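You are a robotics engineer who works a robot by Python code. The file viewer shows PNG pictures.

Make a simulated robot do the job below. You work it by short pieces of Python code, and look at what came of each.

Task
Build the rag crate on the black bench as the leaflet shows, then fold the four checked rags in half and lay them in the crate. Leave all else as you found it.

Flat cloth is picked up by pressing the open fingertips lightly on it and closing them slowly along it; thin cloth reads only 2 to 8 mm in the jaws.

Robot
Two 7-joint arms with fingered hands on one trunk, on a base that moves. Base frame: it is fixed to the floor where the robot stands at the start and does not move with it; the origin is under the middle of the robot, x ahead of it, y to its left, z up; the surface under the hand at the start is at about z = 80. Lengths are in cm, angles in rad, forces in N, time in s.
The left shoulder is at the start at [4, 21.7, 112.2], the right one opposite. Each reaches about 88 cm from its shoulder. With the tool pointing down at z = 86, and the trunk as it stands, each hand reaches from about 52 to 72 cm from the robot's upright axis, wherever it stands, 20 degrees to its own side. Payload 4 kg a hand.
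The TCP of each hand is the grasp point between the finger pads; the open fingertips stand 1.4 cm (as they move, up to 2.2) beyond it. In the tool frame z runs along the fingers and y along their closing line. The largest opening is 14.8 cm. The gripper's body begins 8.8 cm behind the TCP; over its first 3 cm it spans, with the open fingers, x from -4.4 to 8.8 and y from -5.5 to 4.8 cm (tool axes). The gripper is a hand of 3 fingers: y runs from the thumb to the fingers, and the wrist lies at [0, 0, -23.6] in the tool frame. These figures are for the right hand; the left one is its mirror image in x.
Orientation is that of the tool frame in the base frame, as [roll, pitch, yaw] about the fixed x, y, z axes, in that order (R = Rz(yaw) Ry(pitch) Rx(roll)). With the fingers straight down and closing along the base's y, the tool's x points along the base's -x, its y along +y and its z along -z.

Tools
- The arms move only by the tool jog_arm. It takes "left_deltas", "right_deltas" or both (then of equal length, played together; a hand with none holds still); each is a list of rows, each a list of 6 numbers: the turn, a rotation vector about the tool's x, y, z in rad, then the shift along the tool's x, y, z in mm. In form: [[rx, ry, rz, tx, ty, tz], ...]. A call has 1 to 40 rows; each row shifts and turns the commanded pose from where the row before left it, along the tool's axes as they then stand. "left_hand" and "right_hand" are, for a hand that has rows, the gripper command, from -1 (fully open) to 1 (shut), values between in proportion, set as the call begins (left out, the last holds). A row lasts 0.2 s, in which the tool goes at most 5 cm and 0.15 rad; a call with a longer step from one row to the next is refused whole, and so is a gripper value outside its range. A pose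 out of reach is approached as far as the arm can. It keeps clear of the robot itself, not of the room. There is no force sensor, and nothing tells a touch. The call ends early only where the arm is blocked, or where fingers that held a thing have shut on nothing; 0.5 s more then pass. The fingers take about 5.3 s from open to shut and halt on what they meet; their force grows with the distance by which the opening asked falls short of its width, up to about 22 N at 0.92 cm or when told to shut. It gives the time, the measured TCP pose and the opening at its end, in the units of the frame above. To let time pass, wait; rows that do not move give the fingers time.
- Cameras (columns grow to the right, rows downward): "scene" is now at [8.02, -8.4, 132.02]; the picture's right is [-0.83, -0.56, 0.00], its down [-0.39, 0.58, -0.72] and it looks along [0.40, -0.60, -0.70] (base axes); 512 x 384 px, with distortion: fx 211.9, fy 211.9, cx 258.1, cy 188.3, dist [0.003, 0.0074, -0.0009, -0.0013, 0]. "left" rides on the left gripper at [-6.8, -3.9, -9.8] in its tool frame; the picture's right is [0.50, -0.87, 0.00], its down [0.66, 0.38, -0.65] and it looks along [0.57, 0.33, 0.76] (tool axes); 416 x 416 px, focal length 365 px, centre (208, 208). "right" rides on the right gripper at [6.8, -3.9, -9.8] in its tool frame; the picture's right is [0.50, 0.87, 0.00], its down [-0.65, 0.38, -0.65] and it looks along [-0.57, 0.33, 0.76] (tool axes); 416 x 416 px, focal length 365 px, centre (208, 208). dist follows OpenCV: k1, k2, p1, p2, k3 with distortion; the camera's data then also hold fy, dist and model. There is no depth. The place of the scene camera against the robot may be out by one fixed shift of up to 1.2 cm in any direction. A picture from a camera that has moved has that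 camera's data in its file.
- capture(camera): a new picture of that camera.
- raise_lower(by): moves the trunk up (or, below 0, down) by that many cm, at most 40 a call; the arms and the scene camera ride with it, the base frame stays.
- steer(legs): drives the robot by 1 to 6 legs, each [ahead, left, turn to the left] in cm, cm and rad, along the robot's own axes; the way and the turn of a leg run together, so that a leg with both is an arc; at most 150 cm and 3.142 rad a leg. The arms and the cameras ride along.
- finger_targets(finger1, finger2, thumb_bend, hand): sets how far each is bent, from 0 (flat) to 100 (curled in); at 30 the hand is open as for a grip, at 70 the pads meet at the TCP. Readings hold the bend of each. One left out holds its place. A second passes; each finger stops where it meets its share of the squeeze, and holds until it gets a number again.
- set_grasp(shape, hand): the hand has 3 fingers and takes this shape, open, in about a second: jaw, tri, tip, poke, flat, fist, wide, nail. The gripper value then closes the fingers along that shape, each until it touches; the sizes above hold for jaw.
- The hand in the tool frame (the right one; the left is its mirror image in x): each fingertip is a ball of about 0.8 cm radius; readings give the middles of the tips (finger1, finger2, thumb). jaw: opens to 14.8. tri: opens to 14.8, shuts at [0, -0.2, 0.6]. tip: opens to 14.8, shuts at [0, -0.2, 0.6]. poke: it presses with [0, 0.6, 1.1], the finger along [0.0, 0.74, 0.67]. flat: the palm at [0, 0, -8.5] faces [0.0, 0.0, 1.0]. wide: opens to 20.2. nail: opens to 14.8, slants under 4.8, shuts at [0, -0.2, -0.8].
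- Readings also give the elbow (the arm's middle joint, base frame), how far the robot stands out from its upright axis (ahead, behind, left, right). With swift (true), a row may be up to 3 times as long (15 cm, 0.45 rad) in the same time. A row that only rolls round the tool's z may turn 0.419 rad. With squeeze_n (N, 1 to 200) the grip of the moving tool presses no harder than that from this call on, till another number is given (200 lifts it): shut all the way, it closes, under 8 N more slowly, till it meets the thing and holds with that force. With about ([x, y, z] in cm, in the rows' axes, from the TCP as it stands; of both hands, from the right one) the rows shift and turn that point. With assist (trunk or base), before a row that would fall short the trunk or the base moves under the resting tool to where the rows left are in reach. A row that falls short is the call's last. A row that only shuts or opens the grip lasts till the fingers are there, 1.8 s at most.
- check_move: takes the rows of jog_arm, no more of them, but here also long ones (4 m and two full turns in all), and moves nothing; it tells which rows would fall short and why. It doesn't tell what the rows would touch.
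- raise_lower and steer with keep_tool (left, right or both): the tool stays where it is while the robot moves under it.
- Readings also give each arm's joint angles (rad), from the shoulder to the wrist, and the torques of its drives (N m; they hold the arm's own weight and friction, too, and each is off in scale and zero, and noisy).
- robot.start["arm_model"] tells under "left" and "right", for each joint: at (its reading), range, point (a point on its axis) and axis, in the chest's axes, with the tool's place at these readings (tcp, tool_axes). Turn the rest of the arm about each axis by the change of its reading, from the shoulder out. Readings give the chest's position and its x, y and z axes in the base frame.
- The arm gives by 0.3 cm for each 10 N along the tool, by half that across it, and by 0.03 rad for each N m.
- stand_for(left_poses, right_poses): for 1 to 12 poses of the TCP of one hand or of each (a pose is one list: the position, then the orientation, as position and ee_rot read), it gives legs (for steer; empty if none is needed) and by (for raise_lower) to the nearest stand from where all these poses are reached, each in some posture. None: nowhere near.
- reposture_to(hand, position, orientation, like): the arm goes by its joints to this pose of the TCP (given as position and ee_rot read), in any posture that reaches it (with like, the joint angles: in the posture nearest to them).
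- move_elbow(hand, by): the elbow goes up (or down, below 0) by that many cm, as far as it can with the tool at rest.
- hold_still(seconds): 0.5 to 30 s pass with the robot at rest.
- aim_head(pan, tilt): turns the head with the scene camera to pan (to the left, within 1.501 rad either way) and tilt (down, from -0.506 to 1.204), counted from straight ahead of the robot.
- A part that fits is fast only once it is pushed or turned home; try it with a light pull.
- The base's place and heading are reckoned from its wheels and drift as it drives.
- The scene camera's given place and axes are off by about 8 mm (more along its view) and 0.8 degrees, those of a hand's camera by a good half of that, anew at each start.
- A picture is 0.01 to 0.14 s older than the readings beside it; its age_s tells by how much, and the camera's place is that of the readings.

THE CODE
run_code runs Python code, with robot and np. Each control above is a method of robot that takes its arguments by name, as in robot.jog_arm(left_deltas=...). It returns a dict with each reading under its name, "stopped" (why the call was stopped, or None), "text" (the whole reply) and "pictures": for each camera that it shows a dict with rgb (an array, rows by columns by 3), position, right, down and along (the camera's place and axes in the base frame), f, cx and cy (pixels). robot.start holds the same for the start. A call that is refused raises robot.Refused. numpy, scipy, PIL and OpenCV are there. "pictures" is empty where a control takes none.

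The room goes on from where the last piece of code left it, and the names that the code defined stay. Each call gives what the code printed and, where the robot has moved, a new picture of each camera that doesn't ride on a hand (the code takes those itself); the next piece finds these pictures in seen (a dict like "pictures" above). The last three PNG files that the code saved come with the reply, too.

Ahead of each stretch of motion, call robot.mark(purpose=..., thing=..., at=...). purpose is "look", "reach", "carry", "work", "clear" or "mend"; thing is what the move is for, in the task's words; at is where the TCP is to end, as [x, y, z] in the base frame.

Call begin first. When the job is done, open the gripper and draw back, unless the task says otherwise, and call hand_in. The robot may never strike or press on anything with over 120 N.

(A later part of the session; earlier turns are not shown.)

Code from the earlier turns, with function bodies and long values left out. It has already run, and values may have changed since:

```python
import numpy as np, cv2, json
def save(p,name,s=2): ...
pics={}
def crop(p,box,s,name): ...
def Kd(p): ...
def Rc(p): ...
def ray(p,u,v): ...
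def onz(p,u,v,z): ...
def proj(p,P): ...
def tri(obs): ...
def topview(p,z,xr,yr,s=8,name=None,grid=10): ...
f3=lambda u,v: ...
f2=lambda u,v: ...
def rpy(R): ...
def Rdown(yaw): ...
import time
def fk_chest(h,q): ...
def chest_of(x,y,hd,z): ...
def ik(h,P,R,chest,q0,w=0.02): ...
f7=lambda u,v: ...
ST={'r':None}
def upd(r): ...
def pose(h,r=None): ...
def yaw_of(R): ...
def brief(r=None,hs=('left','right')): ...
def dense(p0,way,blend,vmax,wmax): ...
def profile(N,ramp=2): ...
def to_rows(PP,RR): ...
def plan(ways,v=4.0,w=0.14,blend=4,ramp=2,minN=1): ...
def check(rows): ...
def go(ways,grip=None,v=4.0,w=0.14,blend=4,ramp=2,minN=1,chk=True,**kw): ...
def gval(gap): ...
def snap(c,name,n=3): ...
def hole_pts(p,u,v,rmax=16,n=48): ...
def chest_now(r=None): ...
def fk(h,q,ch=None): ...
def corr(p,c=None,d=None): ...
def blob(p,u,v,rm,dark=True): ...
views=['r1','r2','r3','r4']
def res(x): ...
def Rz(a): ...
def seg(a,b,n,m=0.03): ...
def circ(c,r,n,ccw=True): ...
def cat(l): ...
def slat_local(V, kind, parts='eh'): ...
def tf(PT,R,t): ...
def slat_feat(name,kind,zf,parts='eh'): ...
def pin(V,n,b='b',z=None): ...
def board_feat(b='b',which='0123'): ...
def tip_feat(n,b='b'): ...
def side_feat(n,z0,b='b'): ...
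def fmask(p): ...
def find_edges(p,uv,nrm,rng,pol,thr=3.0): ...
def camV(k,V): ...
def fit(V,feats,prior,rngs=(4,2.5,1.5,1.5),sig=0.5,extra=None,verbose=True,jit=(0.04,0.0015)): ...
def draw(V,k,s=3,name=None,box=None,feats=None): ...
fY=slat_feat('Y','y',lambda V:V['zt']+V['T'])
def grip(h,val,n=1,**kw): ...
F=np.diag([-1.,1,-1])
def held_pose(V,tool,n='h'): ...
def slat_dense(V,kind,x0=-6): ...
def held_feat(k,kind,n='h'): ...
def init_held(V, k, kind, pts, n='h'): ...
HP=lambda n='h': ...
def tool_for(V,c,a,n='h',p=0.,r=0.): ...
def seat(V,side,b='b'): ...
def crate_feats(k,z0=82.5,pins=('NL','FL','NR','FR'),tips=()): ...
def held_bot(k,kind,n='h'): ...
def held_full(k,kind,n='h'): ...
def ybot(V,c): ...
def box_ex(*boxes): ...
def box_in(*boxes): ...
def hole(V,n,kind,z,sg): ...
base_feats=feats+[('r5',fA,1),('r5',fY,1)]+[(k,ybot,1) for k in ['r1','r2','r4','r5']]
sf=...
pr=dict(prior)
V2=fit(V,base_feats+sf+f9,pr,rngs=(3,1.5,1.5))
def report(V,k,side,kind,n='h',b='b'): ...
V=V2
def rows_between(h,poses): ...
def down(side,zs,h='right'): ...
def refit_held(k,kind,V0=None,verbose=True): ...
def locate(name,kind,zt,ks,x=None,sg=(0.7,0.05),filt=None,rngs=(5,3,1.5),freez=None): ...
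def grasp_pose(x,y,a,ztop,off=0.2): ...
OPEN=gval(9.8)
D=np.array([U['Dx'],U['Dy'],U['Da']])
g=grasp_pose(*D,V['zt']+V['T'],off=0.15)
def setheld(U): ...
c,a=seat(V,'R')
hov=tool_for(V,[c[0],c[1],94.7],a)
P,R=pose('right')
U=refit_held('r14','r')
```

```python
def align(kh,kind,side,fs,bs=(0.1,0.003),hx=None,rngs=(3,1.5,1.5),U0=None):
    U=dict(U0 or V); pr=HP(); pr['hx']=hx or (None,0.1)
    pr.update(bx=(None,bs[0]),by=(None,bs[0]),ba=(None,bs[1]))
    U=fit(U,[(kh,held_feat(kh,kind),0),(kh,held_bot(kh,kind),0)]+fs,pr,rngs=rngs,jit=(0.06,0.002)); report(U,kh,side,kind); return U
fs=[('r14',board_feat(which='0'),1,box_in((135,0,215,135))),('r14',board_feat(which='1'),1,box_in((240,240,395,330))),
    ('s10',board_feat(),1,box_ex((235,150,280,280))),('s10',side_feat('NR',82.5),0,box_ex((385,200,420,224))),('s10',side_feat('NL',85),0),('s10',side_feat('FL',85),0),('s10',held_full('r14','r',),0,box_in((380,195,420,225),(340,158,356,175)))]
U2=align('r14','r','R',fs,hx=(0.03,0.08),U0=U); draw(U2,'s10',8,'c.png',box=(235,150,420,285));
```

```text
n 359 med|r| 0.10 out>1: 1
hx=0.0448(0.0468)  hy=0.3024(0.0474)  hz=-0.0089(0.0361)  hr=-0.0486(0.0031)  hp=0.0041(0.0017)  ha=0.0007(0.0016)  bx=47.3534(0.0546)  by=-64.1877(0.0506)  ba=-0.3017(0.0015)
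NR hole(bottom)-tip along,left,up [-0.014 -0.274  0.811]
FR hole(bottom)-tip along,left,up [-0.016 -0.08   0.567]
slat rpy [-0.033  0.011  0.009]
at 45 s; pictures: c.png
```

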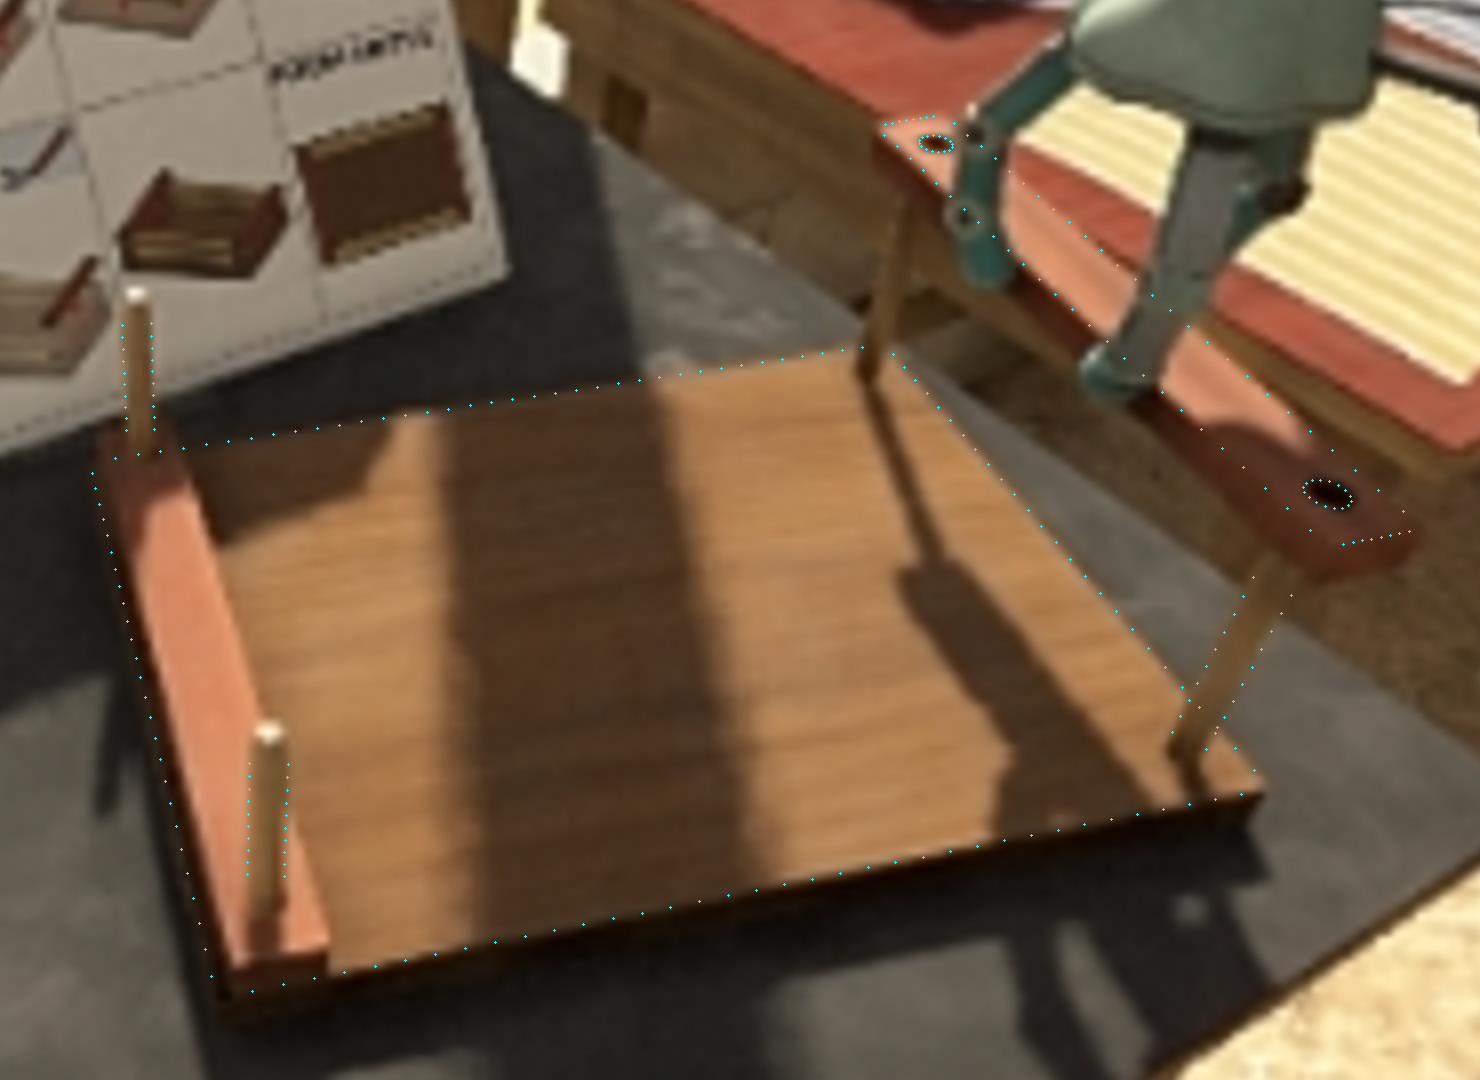

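```python
def adopt(U):
    setheld(U)
    for n in ('bx','by','ba'): V[n]=U[n]
def same(k1,k2,kind):
    # change of the held slat in the hand picture, the camera taken as fixed to the hand
    q=dict(pics[k1]); q['rgb']=pics[k2]['rgb']; q.pop('mask',None); pics['tmp']=q
    U=dict(V); U.update({'tmp_%d'%i:0. for i in range(6)}); A=dict(U); A.update({k1+'_%d'%i:0. for i in range(6)})
    A=refit_held(k1,kind,A,False); U.update({'h'+n:A['h'+n] for n in 'xyzrpa'}); B=refit_held('tmp',kind,U,False)
    d=np.array([B['h'+n]-A['h'+n] for n in 'xyzrpa']); print('change in hand',d); return d
adopt(U2)
down('R',[94.7,94.6,94.3,93.9,93.4,92.9,92.5])
snap('right','r15'); snap('scene','s11')
d=same('r14','r15','r'); print(ST['r']['right_joint torques'],pics['r14']['state']['right_joint torques'])
if abs(d[2])<0.12 and abs(d[4])<0.015:
    down('R',[92.0,91.2,90.2,89.1,88.0,86.9,85.9,85.0,84.3,83.9,83.75])
    snap('right','r16'); snap('scene','s12'); d=same('r14','r16','r'); print(ST['r']['right_joint torques'])
    save(pics['r16'],'a.png'); crop(pics['s12'],(235,150,420,285),7,'c.png')
```

```text
t 46.5 stopped None base [2.66, -22.27, 0.001] chest [2.92, -22.24, 111.57] out [52.0, 28.0, 51.0, 66.0]
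  right [ 42.24 -80.68  92.55] yaw -0.304 z-axis [ 0.019  0.045 -0.999] gap 3.92 bend [52.0, 51.0, 66.0] 
    tips [[3.37, 2.5, 0.55], [-3.41, 2.51, 0.72], [0.03, -1.71, 0.74]] q [1.728, 1.456, -1.595, 1.492, 2.32, -2.068, -0.524] elbow [13.7, -79.6, 112.7]
change in hand [ 0.013  0.001 -0.002 -0.002 -0.002 -0.   ]
[10.4, -2.4, 7.88, 1.54, 0.08, -0.13, -0.09] [11.75, -5.43, 8.17, 0.79, 0.03, -0.16, -0.04]
t 49.1 stopped None base [2.66, -22.27, 0.001] chest [2.93, -22.23, 111.57] out [52.0, 28.0, 51.0, 66.0]
  right [ 42.21 -80.72  83.79] yaw -0.304 z-axis [ 0.021  0.044 -0.999] gap 3.92 bend [52.0, 51.0, 66.0] 
    tips [[3.37, 2.5, 0.55], [-3.41, 2.51, 0.72], [0.03, -1.71, 0.74]] q [1.518, 1.457, -1.642, 1.496, 2.136, -1.705, -0.714] elbow [13.6, -79.7, 111.1]
change in hand [ 0.014 -0.022  0.073 -0.007  0.006  0.002]
[9.44, 1.57, 7.02, 0.92, 0.15, -0.38, -0.07]
at 49 s; pictures: scene, a.png, c.png
```

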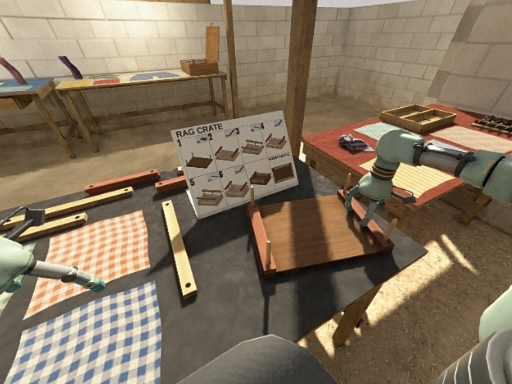

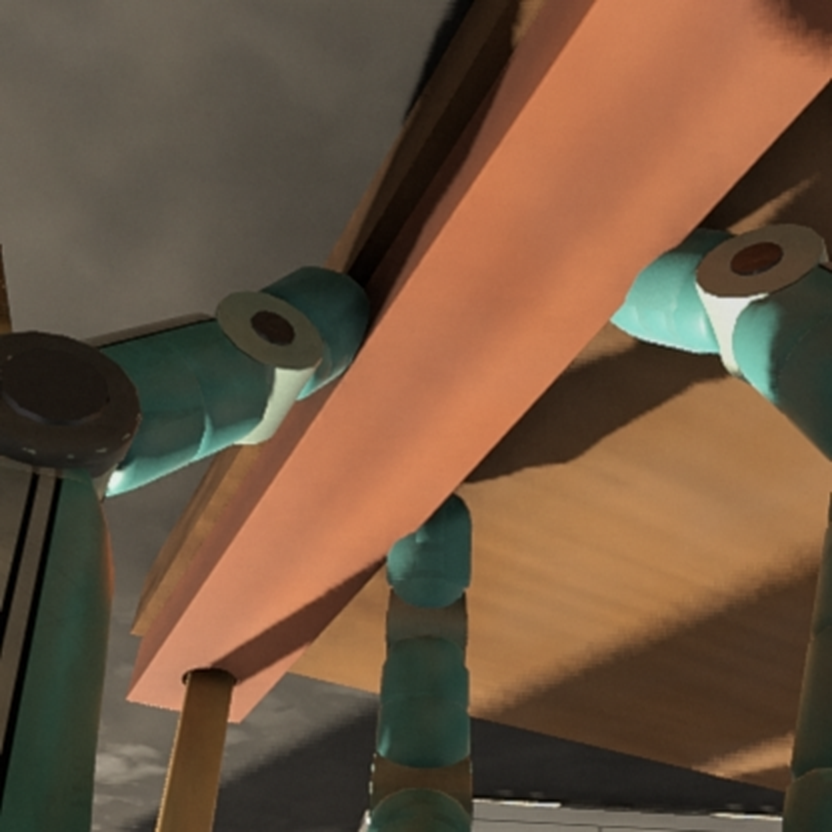

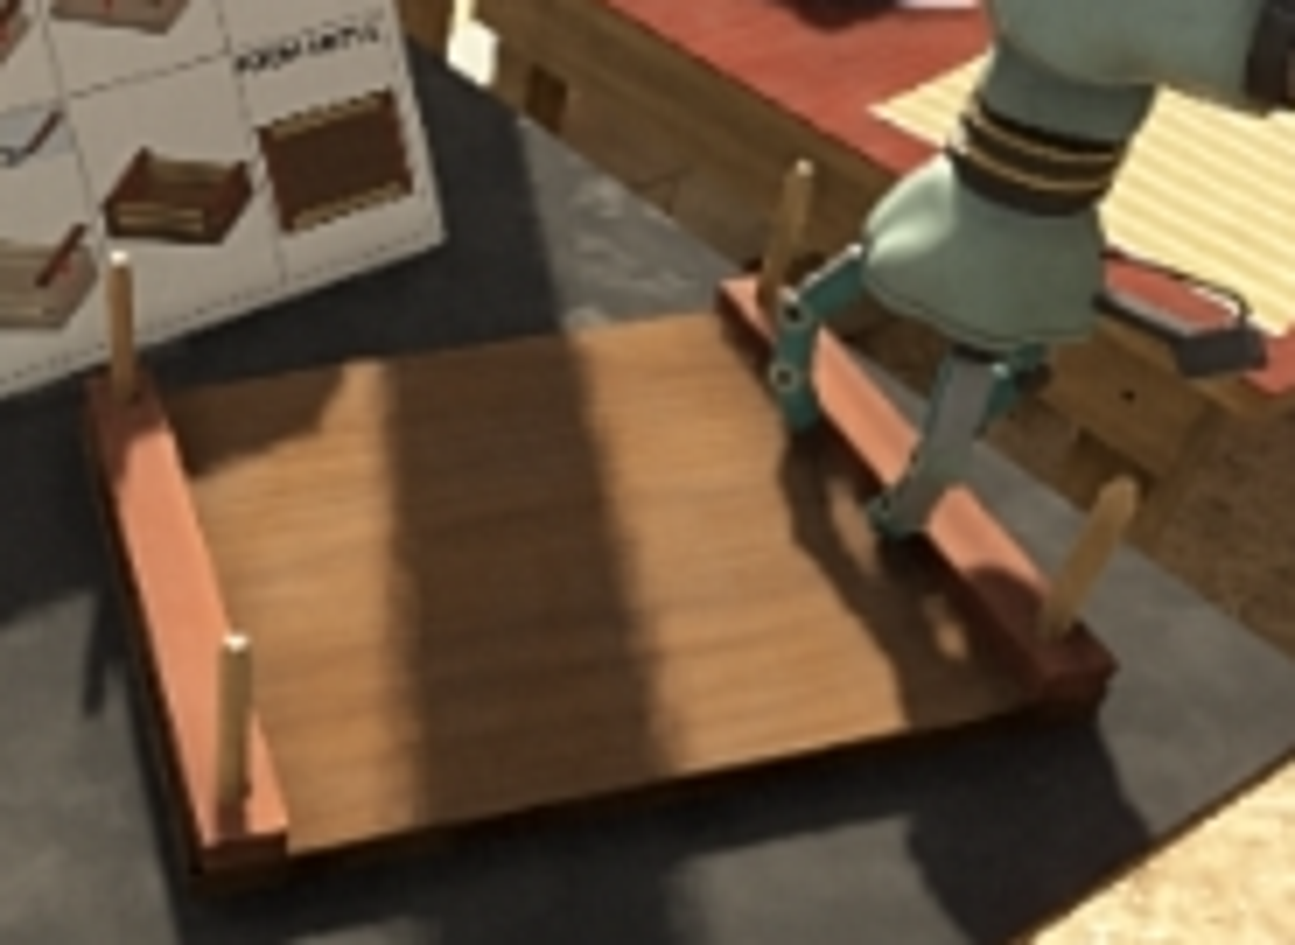

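```python
def release(h='right'):
    upd(robot.finger_targets(finger1=43,finger2=43,thumb_bend=52,hand=h))
robot.mark(purpose='clear',thing='red slat',at=[42.3,-80.3,92])
release(); brief(hs=['right'])
P,R=pose('right'); c,a=seat(V,'R'); g=grasp_pose(V['Yx'],V['Yy'],V['Ya'],V['zt']+V['T'],off=0.15)
robot.mark(purpose='reach',thing='yellow slat',at=[float(x) for x in g[0]])
go({'right':[(P+Rz(a)@[0,0.5,0.8],R),(P+Rz(a)@[0,0.6,12.5],Rdown(a)),([54,-42,96.5],Rdown(-0.15)),(g[0]+[-1.5,-0.5,11],g[1]),(g[0]+[0,0,5],g[1])]},v=4.5,w=0.1,blend=[0.4,6,6,3,0])
brief(hs=['right']); snap('right','r17'); snap('scene','s13')
U=locate('Y','y',V['zt']+V['T'],['r17']); draw(U,'r17',3,'a.png'); print(V['Yx'],V['Yy'],V['Ya'])
crop(pics['s13'],(235,150,420,285),7,'c.png')
```

```text
t 50.9 stopped None base [2.66, -22.27, 0.001] chest [2.89, -22.22, 111.57] out [52.0, 28.0, 51.0, 66.0]
  right [ 42.12 -80.6   83.79] yaw -0.304 z-axis [ 0.019  0.045 -0.999] gap 7.17 bend [43.0, 43.0, 52.0] 
    tips [[5.12, 2.92, 0.56], [-4.96, 3.01, 0.58], [-0.04, -4.11, 0.57]] q [1.518, 1.459, -1.642, 1.499, 2.138, -1.707, -0.71] elbow [13.6, -79.7, 111.1]
t 55.9 stopped None base [2.66, -22.27, 0.001] chest [3.05, -21.96, 111.61] out [69.0, 28.0, 51.0, 29.0]
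  right [ 64.14 -25.36  86.78] yaw -0.032 z-axis [ 0.002  0.002 -1.   ] gap 7.17 bend [43.0, 43.0, 52.0] 
    tips [[5.12, 2.92, 0.56], [-4.96, 3.01, 0.58], [-0.04, -4.11, 0.57]] q [1.574, 0.106, -1.618, 0.965, 2.183, -1.852, -0.093] elbow [43.2, -44.6, 111.7]
n 75 med|r| 0.09 out>1: 1
Yx=64.4333(0.0166)  Yy=-25.6057(0.0051)  Ya=-0.0309(0.0006)
64.18531485559801 -25.670911194530728 -0.03154355070995346
at 56 s; pictures: scene, a.png, c.png
```

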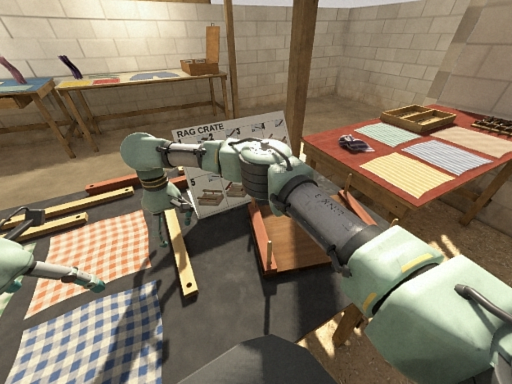

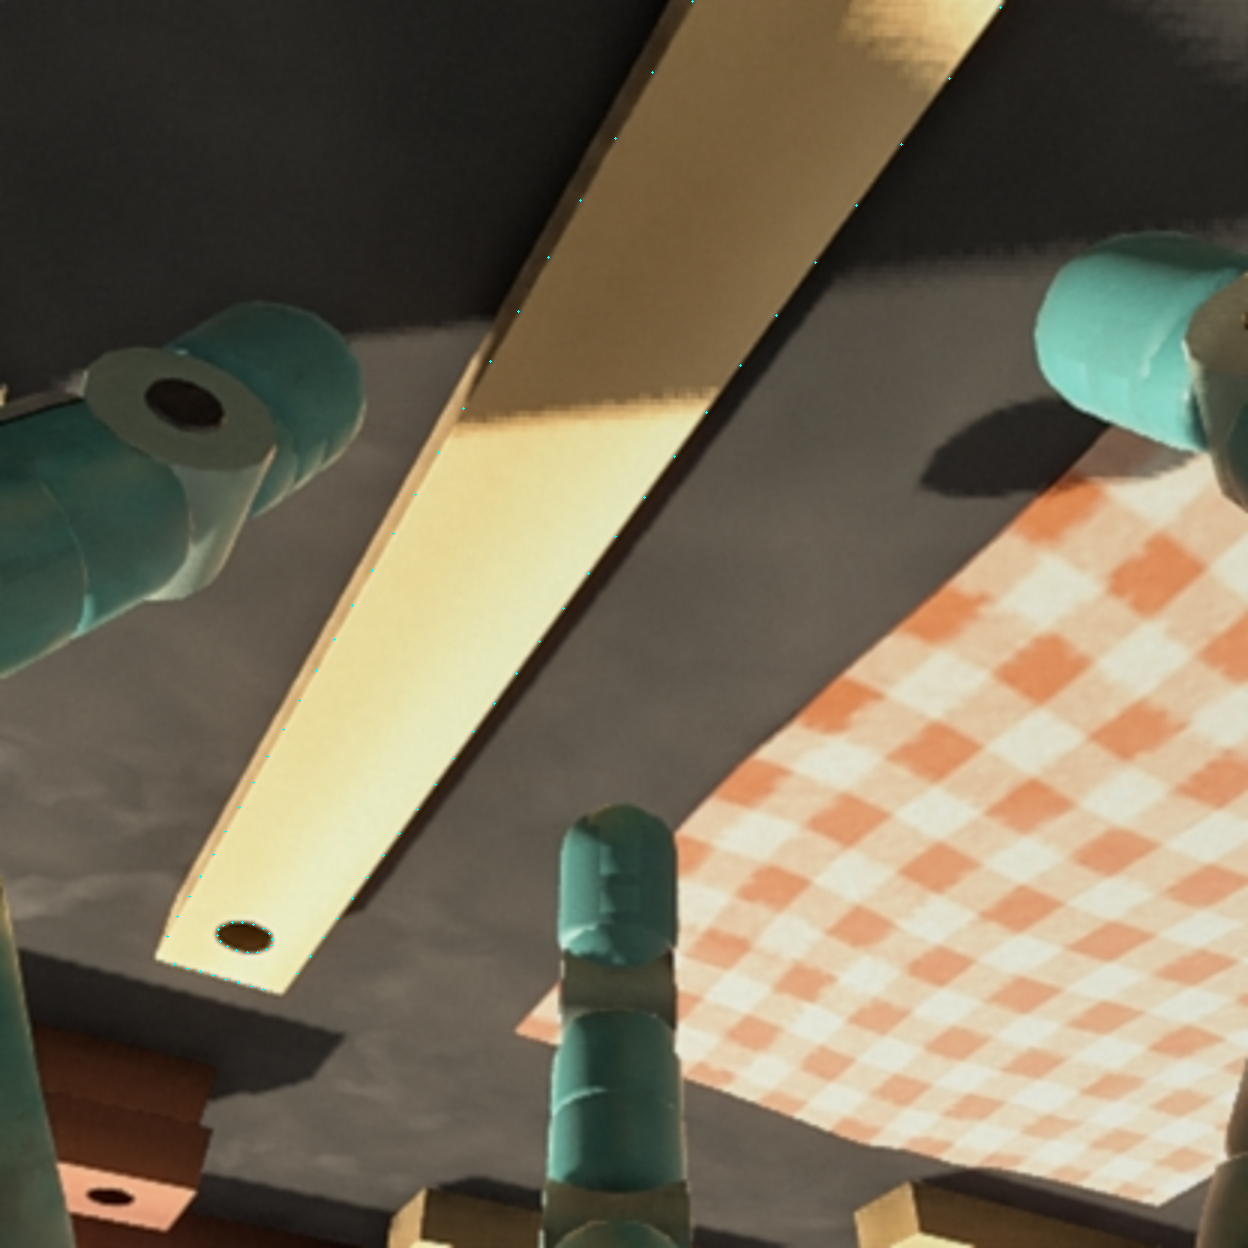

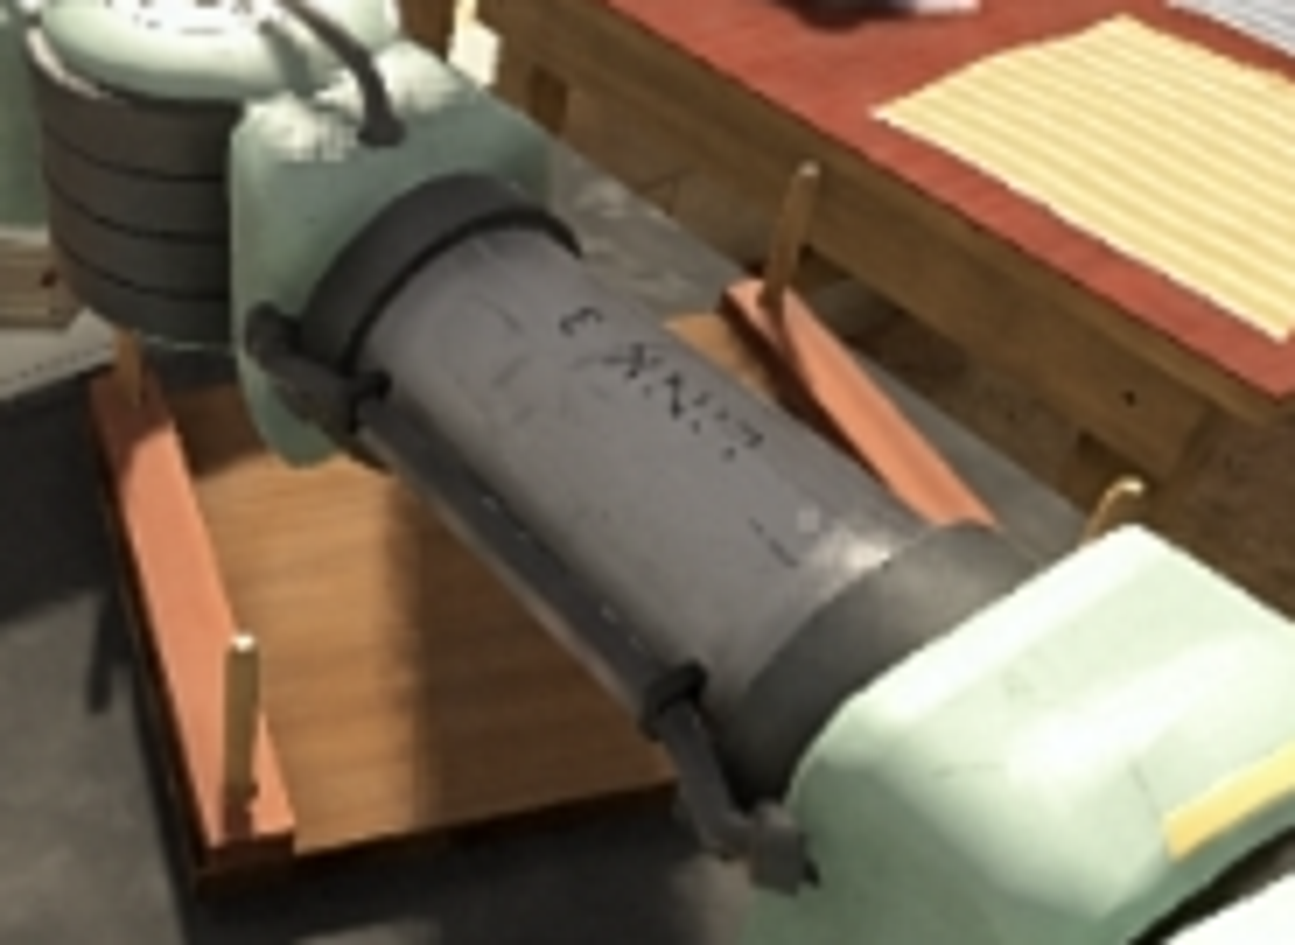

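```python
def take(x,y,a,ztop,kind,k,h='right'):
    g=grasp_pose(x,y,a,ztop,off=0.1)
    go({h:[g]},v=2.5)
    upd(robot.finger_targets(finger1=53,finger2=53,thumb_bend=66,hand=h)); brief(hs=[h])
    snap(h,k); P,R=pose(h); hx=((R@F).T@(np.array([x,y,ztop])-P))[0]
    V.update(hx=hx,hy=0.25,hz=-0.05,hr=-0.02,hp=0,ha=-0.004); pr=HP(); pr['hx']=(hx,0.1)
    U=fit(V,[(k,held_feat(k,kind),1)],pr,jit=None,rngs=(10,6,3,1.5)); draw(U,k,3,'a.png'); setheld(U); print('hx from the bench',hx); return hx
hx=take(64.22,-25.62,-0.031,V['zt']+V['T'],'y','r18')
```

```text
t 58.6 stopped None base [2.66, -22.27, 0.001] chest [3.07, -21.96, 111.61] out [69.0, 28.0, 51.0, 29.0]
  right [ 64.17 -25.62  81.75] yaw -0.032 z-axis [-0.002 -0.002 -1.   ] gap 3.81 bend [53.0, 53.0, 65.0] 
    tips [[3.26, 2.32, 0.45], [-3.17, 2.28, 0.48], [-0.03, -1.89, 0.73]] q [1.485, 0.099, -1.618, 0.935, 2.086, -1.777, -0.147] elbow [43.0, -44.3, 108.4]
n 91 med|r| 0.10 out>1: 1
hx=0.0884(0.0835)  hy=0.0807(0.0148)  hz=0.0377(0.0394)  hr=-0.0023(0.0092)  hp=-0.0089(0.0019)  ha=-0.0020(0.0009)
hx from the bench 0.04989355496580844
at 59 s; pictures: scene, a.png
```

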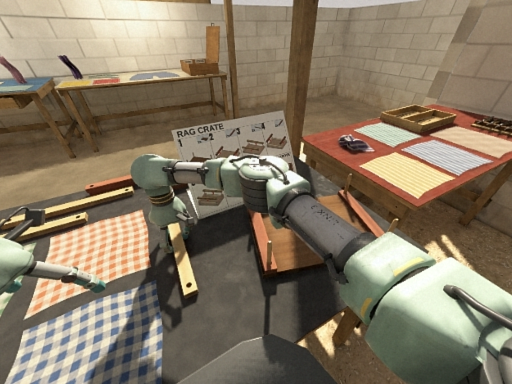

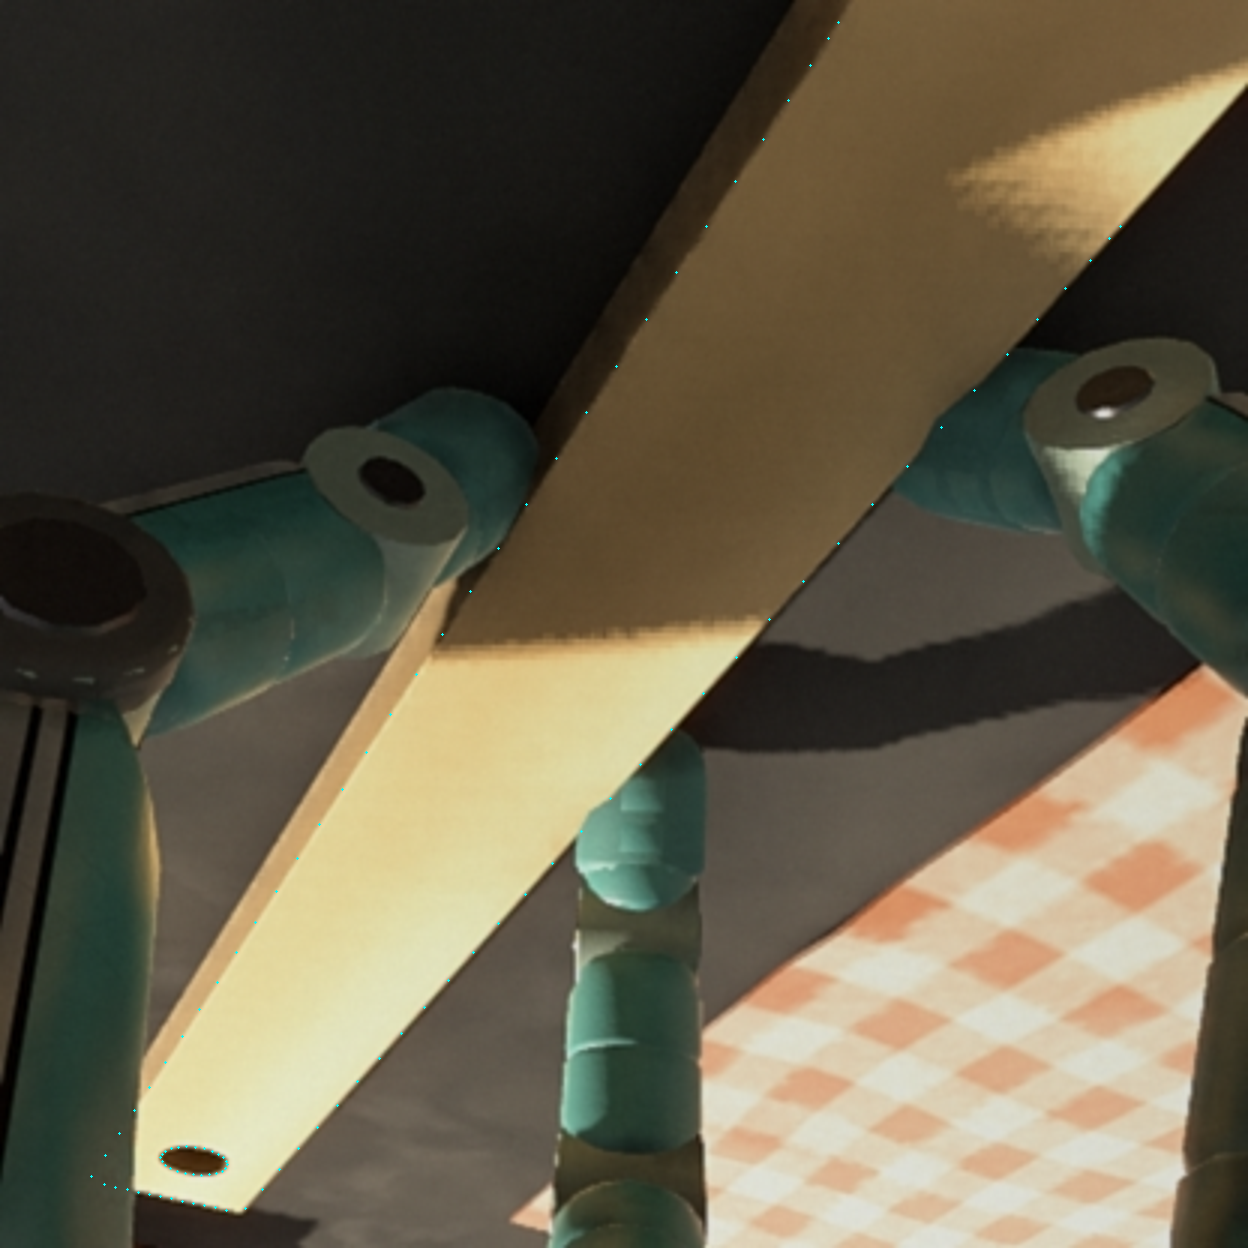

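```python
c,a=seat(V,'F'); hov=tool_for(V,[c[0],c[1],94.8],a)
P,R=pose('right')
robot.mark(purpose='carry',thing='yellow slat',at=[float(x) for x in tool_for(V,[c[0],c[1],85.5],a)[0]])
go({'right':[(P+[0,0,4],R),([56,-29,97],Rdown(0.1)),([53,-50,97],Rdown(0.95)),(hov[0]+[0,0,2.2],hov[1]),hov]},v=4.0,w=0.11,blend=[3,6,6,2,0])
brief(hs=['right'])
snap('right','r19'); snap('scene','s14')
U=refit_held('r19','y'); draw(U,'r19',3,'a.png',feats=U['feats']+crate_feats('r19',84.5));
report(U,'r19','F','y'); draw(U,'s14',7,'c.png',box=(225,140,420,285),feats=crate_feats('s14',84.5)+[('s14',held_full('r19','y'),0)]);
```

```text
t 63.8 stopped None base [2.66, -22.27, 0.001] chest [3.0, -22.17, 111.61] out [62.0, 28.0, 51.0, 56.0]
  right [ 57.96 -67.54  94.84] yaw 1.275 z-axis [-0.004 -0.006 -1.   ] gap 3.81 bend [53.0, 53.0, 65.0] 
    tips [[3.26, 2.32, 0.45], [-3.17, 2.28, 0.48], [-0.03, -1.89, 0.73]] q [1.482, 0.915, -1.14, 1.204, 2.297, -2.414, -1.679] elbow [31.0, -71.0, 110.8]
n 114 med|r| 0.18 out>1: 15
hx=0.1574(0.0828)  hy=0.1560(0.0069)  hz=0.0714(0.0174)  hr=-0.0267(0.0037)  hp=-0.0037(0.0019)  ha=-0.0037(0.0009)
FR hole(bottom)-tip along,left,up [ 0.102 -0.039  1.019]
FL hole(bottom)-tip along,left,up [0.102 0.022 0.907]
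slat rpy [-0.025  0.003  0.002]
at 64 s; pictures: scene, a.png, c.png
```

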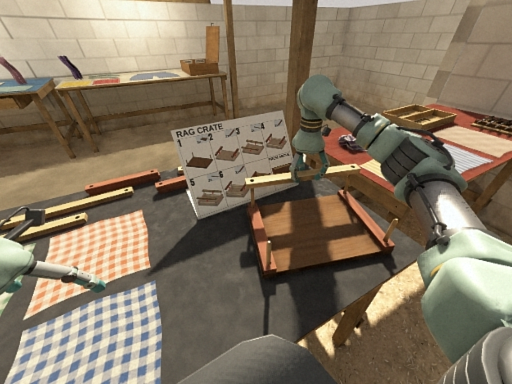

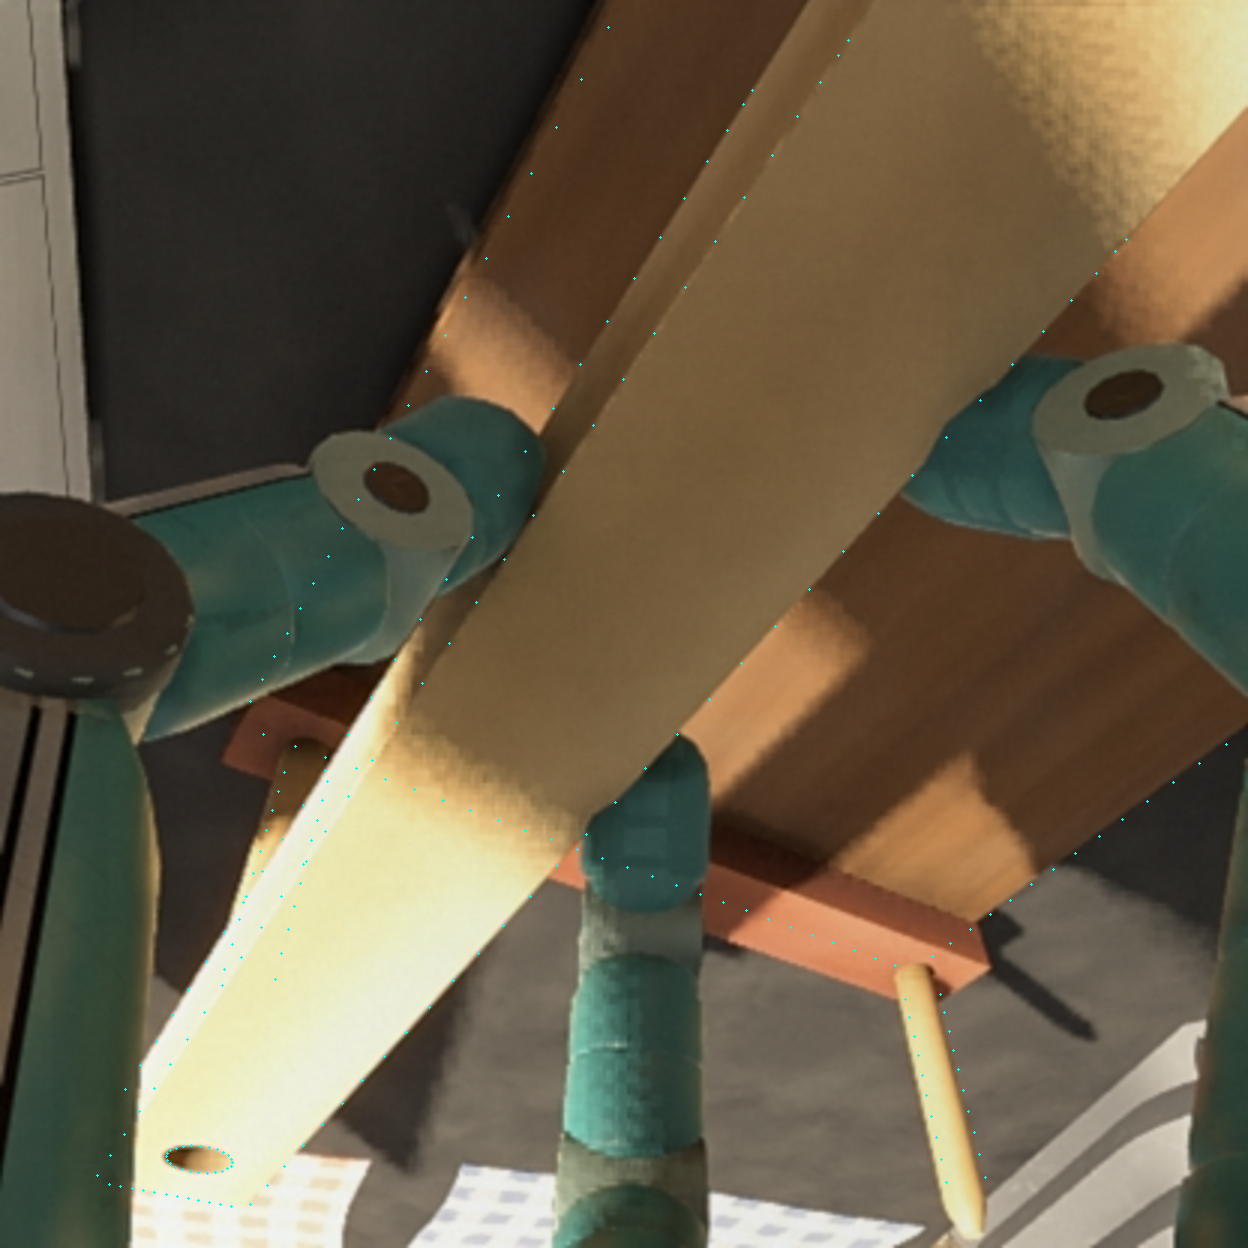

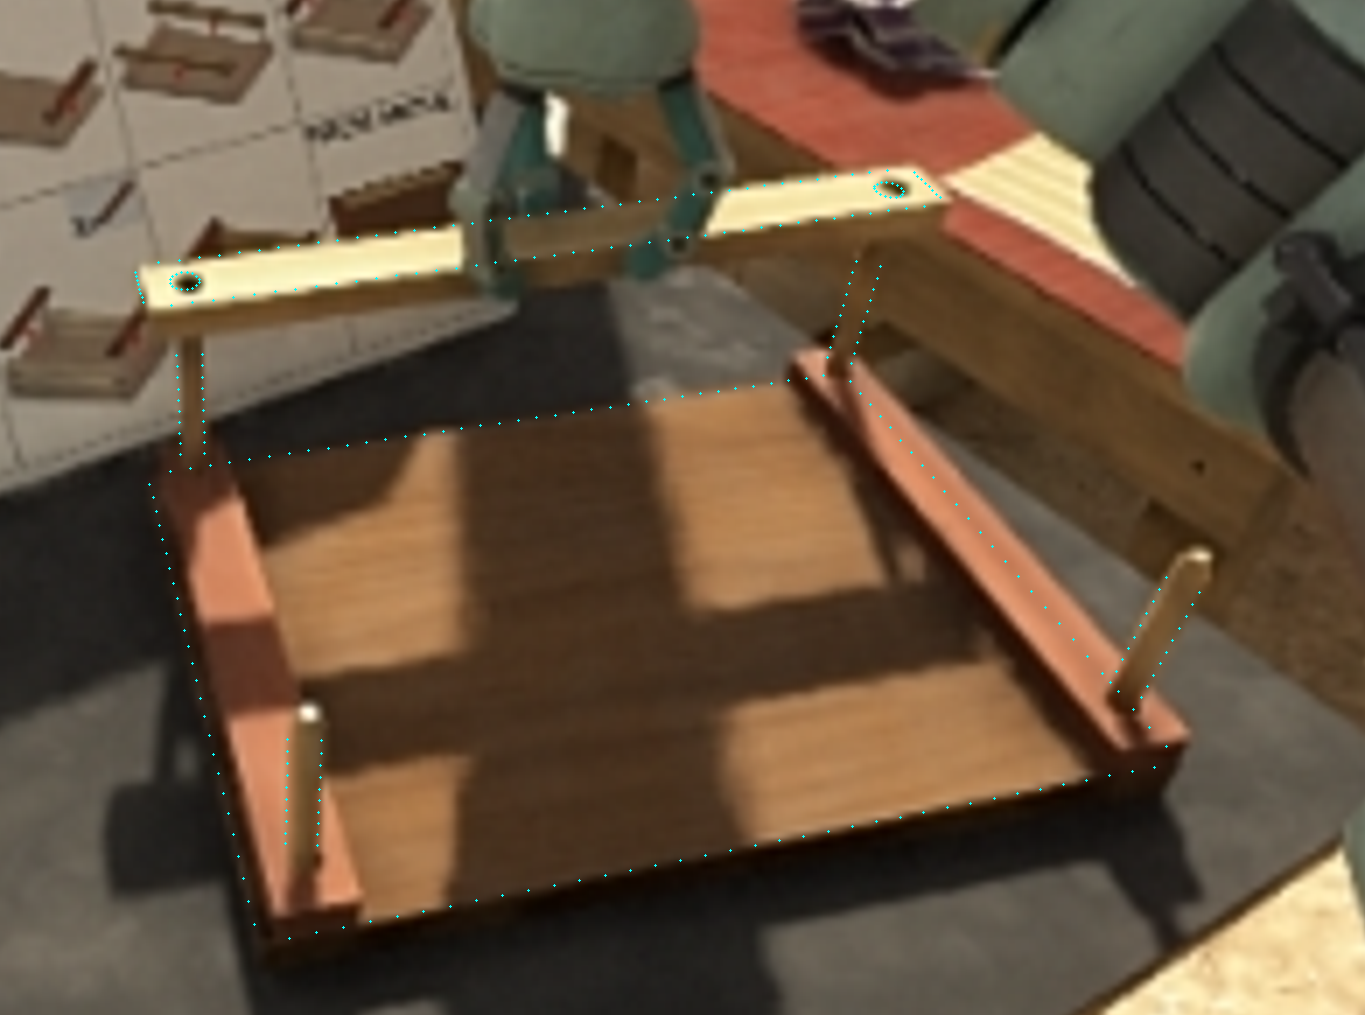

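```python
def placed_feat(side,layer,parts='e',b='b'):
    kind='r' if side in 'LR' else 'y'
    def f(V,c):
        cc,a=seat(V,side,b); return tf(slat_local(V,kind,parts),Rz(a),np.array([cc[0],cc[1],V['zb']+layer*V['T']]))
    return f
def named(k,kind,n): return [(k,held_feat(k,kind,n),0),(k,held_bot(k,kind,n),0)]
W=dict(V)
for n in 'xyzrpa': W['h'+n]=U['h'+n]; W['g'+n]=U2['h'+n]; W['e'+n]=V2['h'+n]
W['cr0']-=0.0
f9e=[('r9',fY,1,box_in((290,200,416,416)))]+named('r9','r','e')+[('r9',side_feat('FL',82.5),0,box_in((110,226,130,250)))]
sfe=sf[:-1]+[('s6',held_full('r9','r','e'),0,box_in((258,212,290,250)))]
f14=fs[:-1]+[('s10',held_full('r14','r','g'),0,box_in((380,195,420,225),(340,158,356,175)))]+named('r14','r','g')+[('s10',fY,1)]
f19=named('r19','y','h')+[('r19',board_feat(which='1'),1,box_in((130,0,215,130))),('r19',board_feat(which='3'),1,box_in((330,240,410,305))),('r19',side_feat('NL',84.5),0,box_in((290,325,340,400))),
     ('r19',side_feat('FL',84.5),0,box_in((70,255,96,295))),('r19',placed_feat('L',1),1,box_in((240,280,335,340),(70,228,100,262))),
     ('s14',held_full('r19','y'),1,box_in((235,160,288,190),(330,155,370,178))),('s14',board_feat(which='13'),1,box_in((262,190,335,210),(280,245,378,275)))]+[('s14',side_feat(n,84.5),0) for n in ('NL','FL','NR')]+[('s14',placed_feat(s,1),1) for s in 'LR']
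pr2=dict(pr); pr2.update(HP('e')); pr2.update(HP('g')); pr2.update(HP('h')); pr2['ex']=(-0.03,0.1); pr2['gx']=(0.03,0.1); pr2['hx']=(0.05,0.12)
allf=base_feats+sfe+f9e+f14+f19
t0=time.time(); V3=fit(W,allf,pr2,rngs=(5,2.5,1.5),jit=(0.05,0.0015)); print(time.time()-t0)
for k in views+['r5','r9','r14','r19','s4','s6','s10','s14']: print(k,np.array([V3['%s_%d'%(k,i)] for i in range(6)])*[1,1,1,1000,1000,1000])
draw(V3,'s14',7,'c.png',box=(225,140,420,285)); draw(V3,'r19',3,'a.png'); report(V3,'r19','F','y')
```

```text
n 2949 med|r| 0.10 out>1: 46
Sr=22.0057(0.0088)  Sy=33.9930(0.0095)  end=2.0125(0.0071)  W=3.2281(0.0044)  T=1.7334(0.0102)  zt=80.1006(0.1584)  zb=81.9862(0.1576)  zp=92.2237(0.1576)  bm=1.9927(0.0107)  bm2=2.0146(0.0087)  Ax=43.8677(0.0451)  Ay=-35.1481(0.0485)  Yx=64.1077(0.0527)  Yy=-25.4601(0.0512)  bx=47.3680(0.0426)  by=-64.1014(0.0472)  rh=0.6477(0.0033)  rt=0.3138(0.0066)  rp=0.5757(0.0039)  Aa=-0.0309(0.0015)  Ya=-0.0290(0.0014)  ba=-0.2979(0.0014)  cr0=0.0281(0.0509)  cr1=-0.0089(0.1073)  cr2=-0.1185(0.1230)  cr3=-0.0004(0.0007)  cr4=0.0112(0.0012)  cr5=-0.0113(0.0012)  cs0=-0.0130(0.0903)  cs1=0.3851(0.1473)  cs2=0.7979(0.1081)  cs3=0.0074(0.0013)  cs4=-0.0031(0.0014)  cs5=0.0136(0.0012)  hx=0.1780(0.0572)  hy=0.3646(0.0454)  hz=0.1125(0.1578)  hr=-0.0258(0.0039)  hp=-0.0001(0.0012)  ha=-0.0001(0.0016)  ex=0.2106(0.0713)  ey=0.2143(0.0529)  ez=-0.1399(0.1608)  er=0.0568(0.0077)  ep=-0.0260(0.0033)  ea=-0.0098(0.0018)  gx=0.0325(0.0562)  gy=0.4122(0.0494)  gz=-0.0066(0.1583)  gr=-0.0502(0.0032)  gp=0.0025(0.0017)  ga=0.0013(0.0019)
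55.02608251571655
r1 [ 0.023 -0.022 -0.014  0.549 -1.09   0.038]
r2 [ 0.026  0.011  0.003 -0.031 -0.534  0.776]
r3 [-0.02   0.018  0.011  2.332 -0.059 -1.276]
r4 [-0.02   0.035 -0.019 -0.846 -0.699  0.38 ]
r5 [-0.014 -0.001  0.01   0.794  0.929  0.623]
r9 [ 0.022  0.028 -0.019 -1.485  0.153 -0.683]
r14 [-0.039 -0.099  0.046 -1.613  0.45   1.367]
r19 [-0.04   0.018 -0.017 -0.456  0.856 -0.243]
s4 [ 0.006  0.017  0.014 -0.248  0.259 -0.205]
s6 [-0.022 -0.004  0.008 -0.13  -0.034 -0.074]
s10 [ 0.01   0.012 -0.019 -0.415  0.076  0.172]
s14 [ 0.006 -0.024 -0.005  0.868 -0.427  0.048]
FR hole(bottom)-tip along,left,up [-0.011  0.164  1.113]
FL hole(bottom)-tip along,left,up [-0.012  0.218  0.878]
slat rpy [-0.024  0.007  0.002]
at 64 s; pictures: c.png, a.png
```

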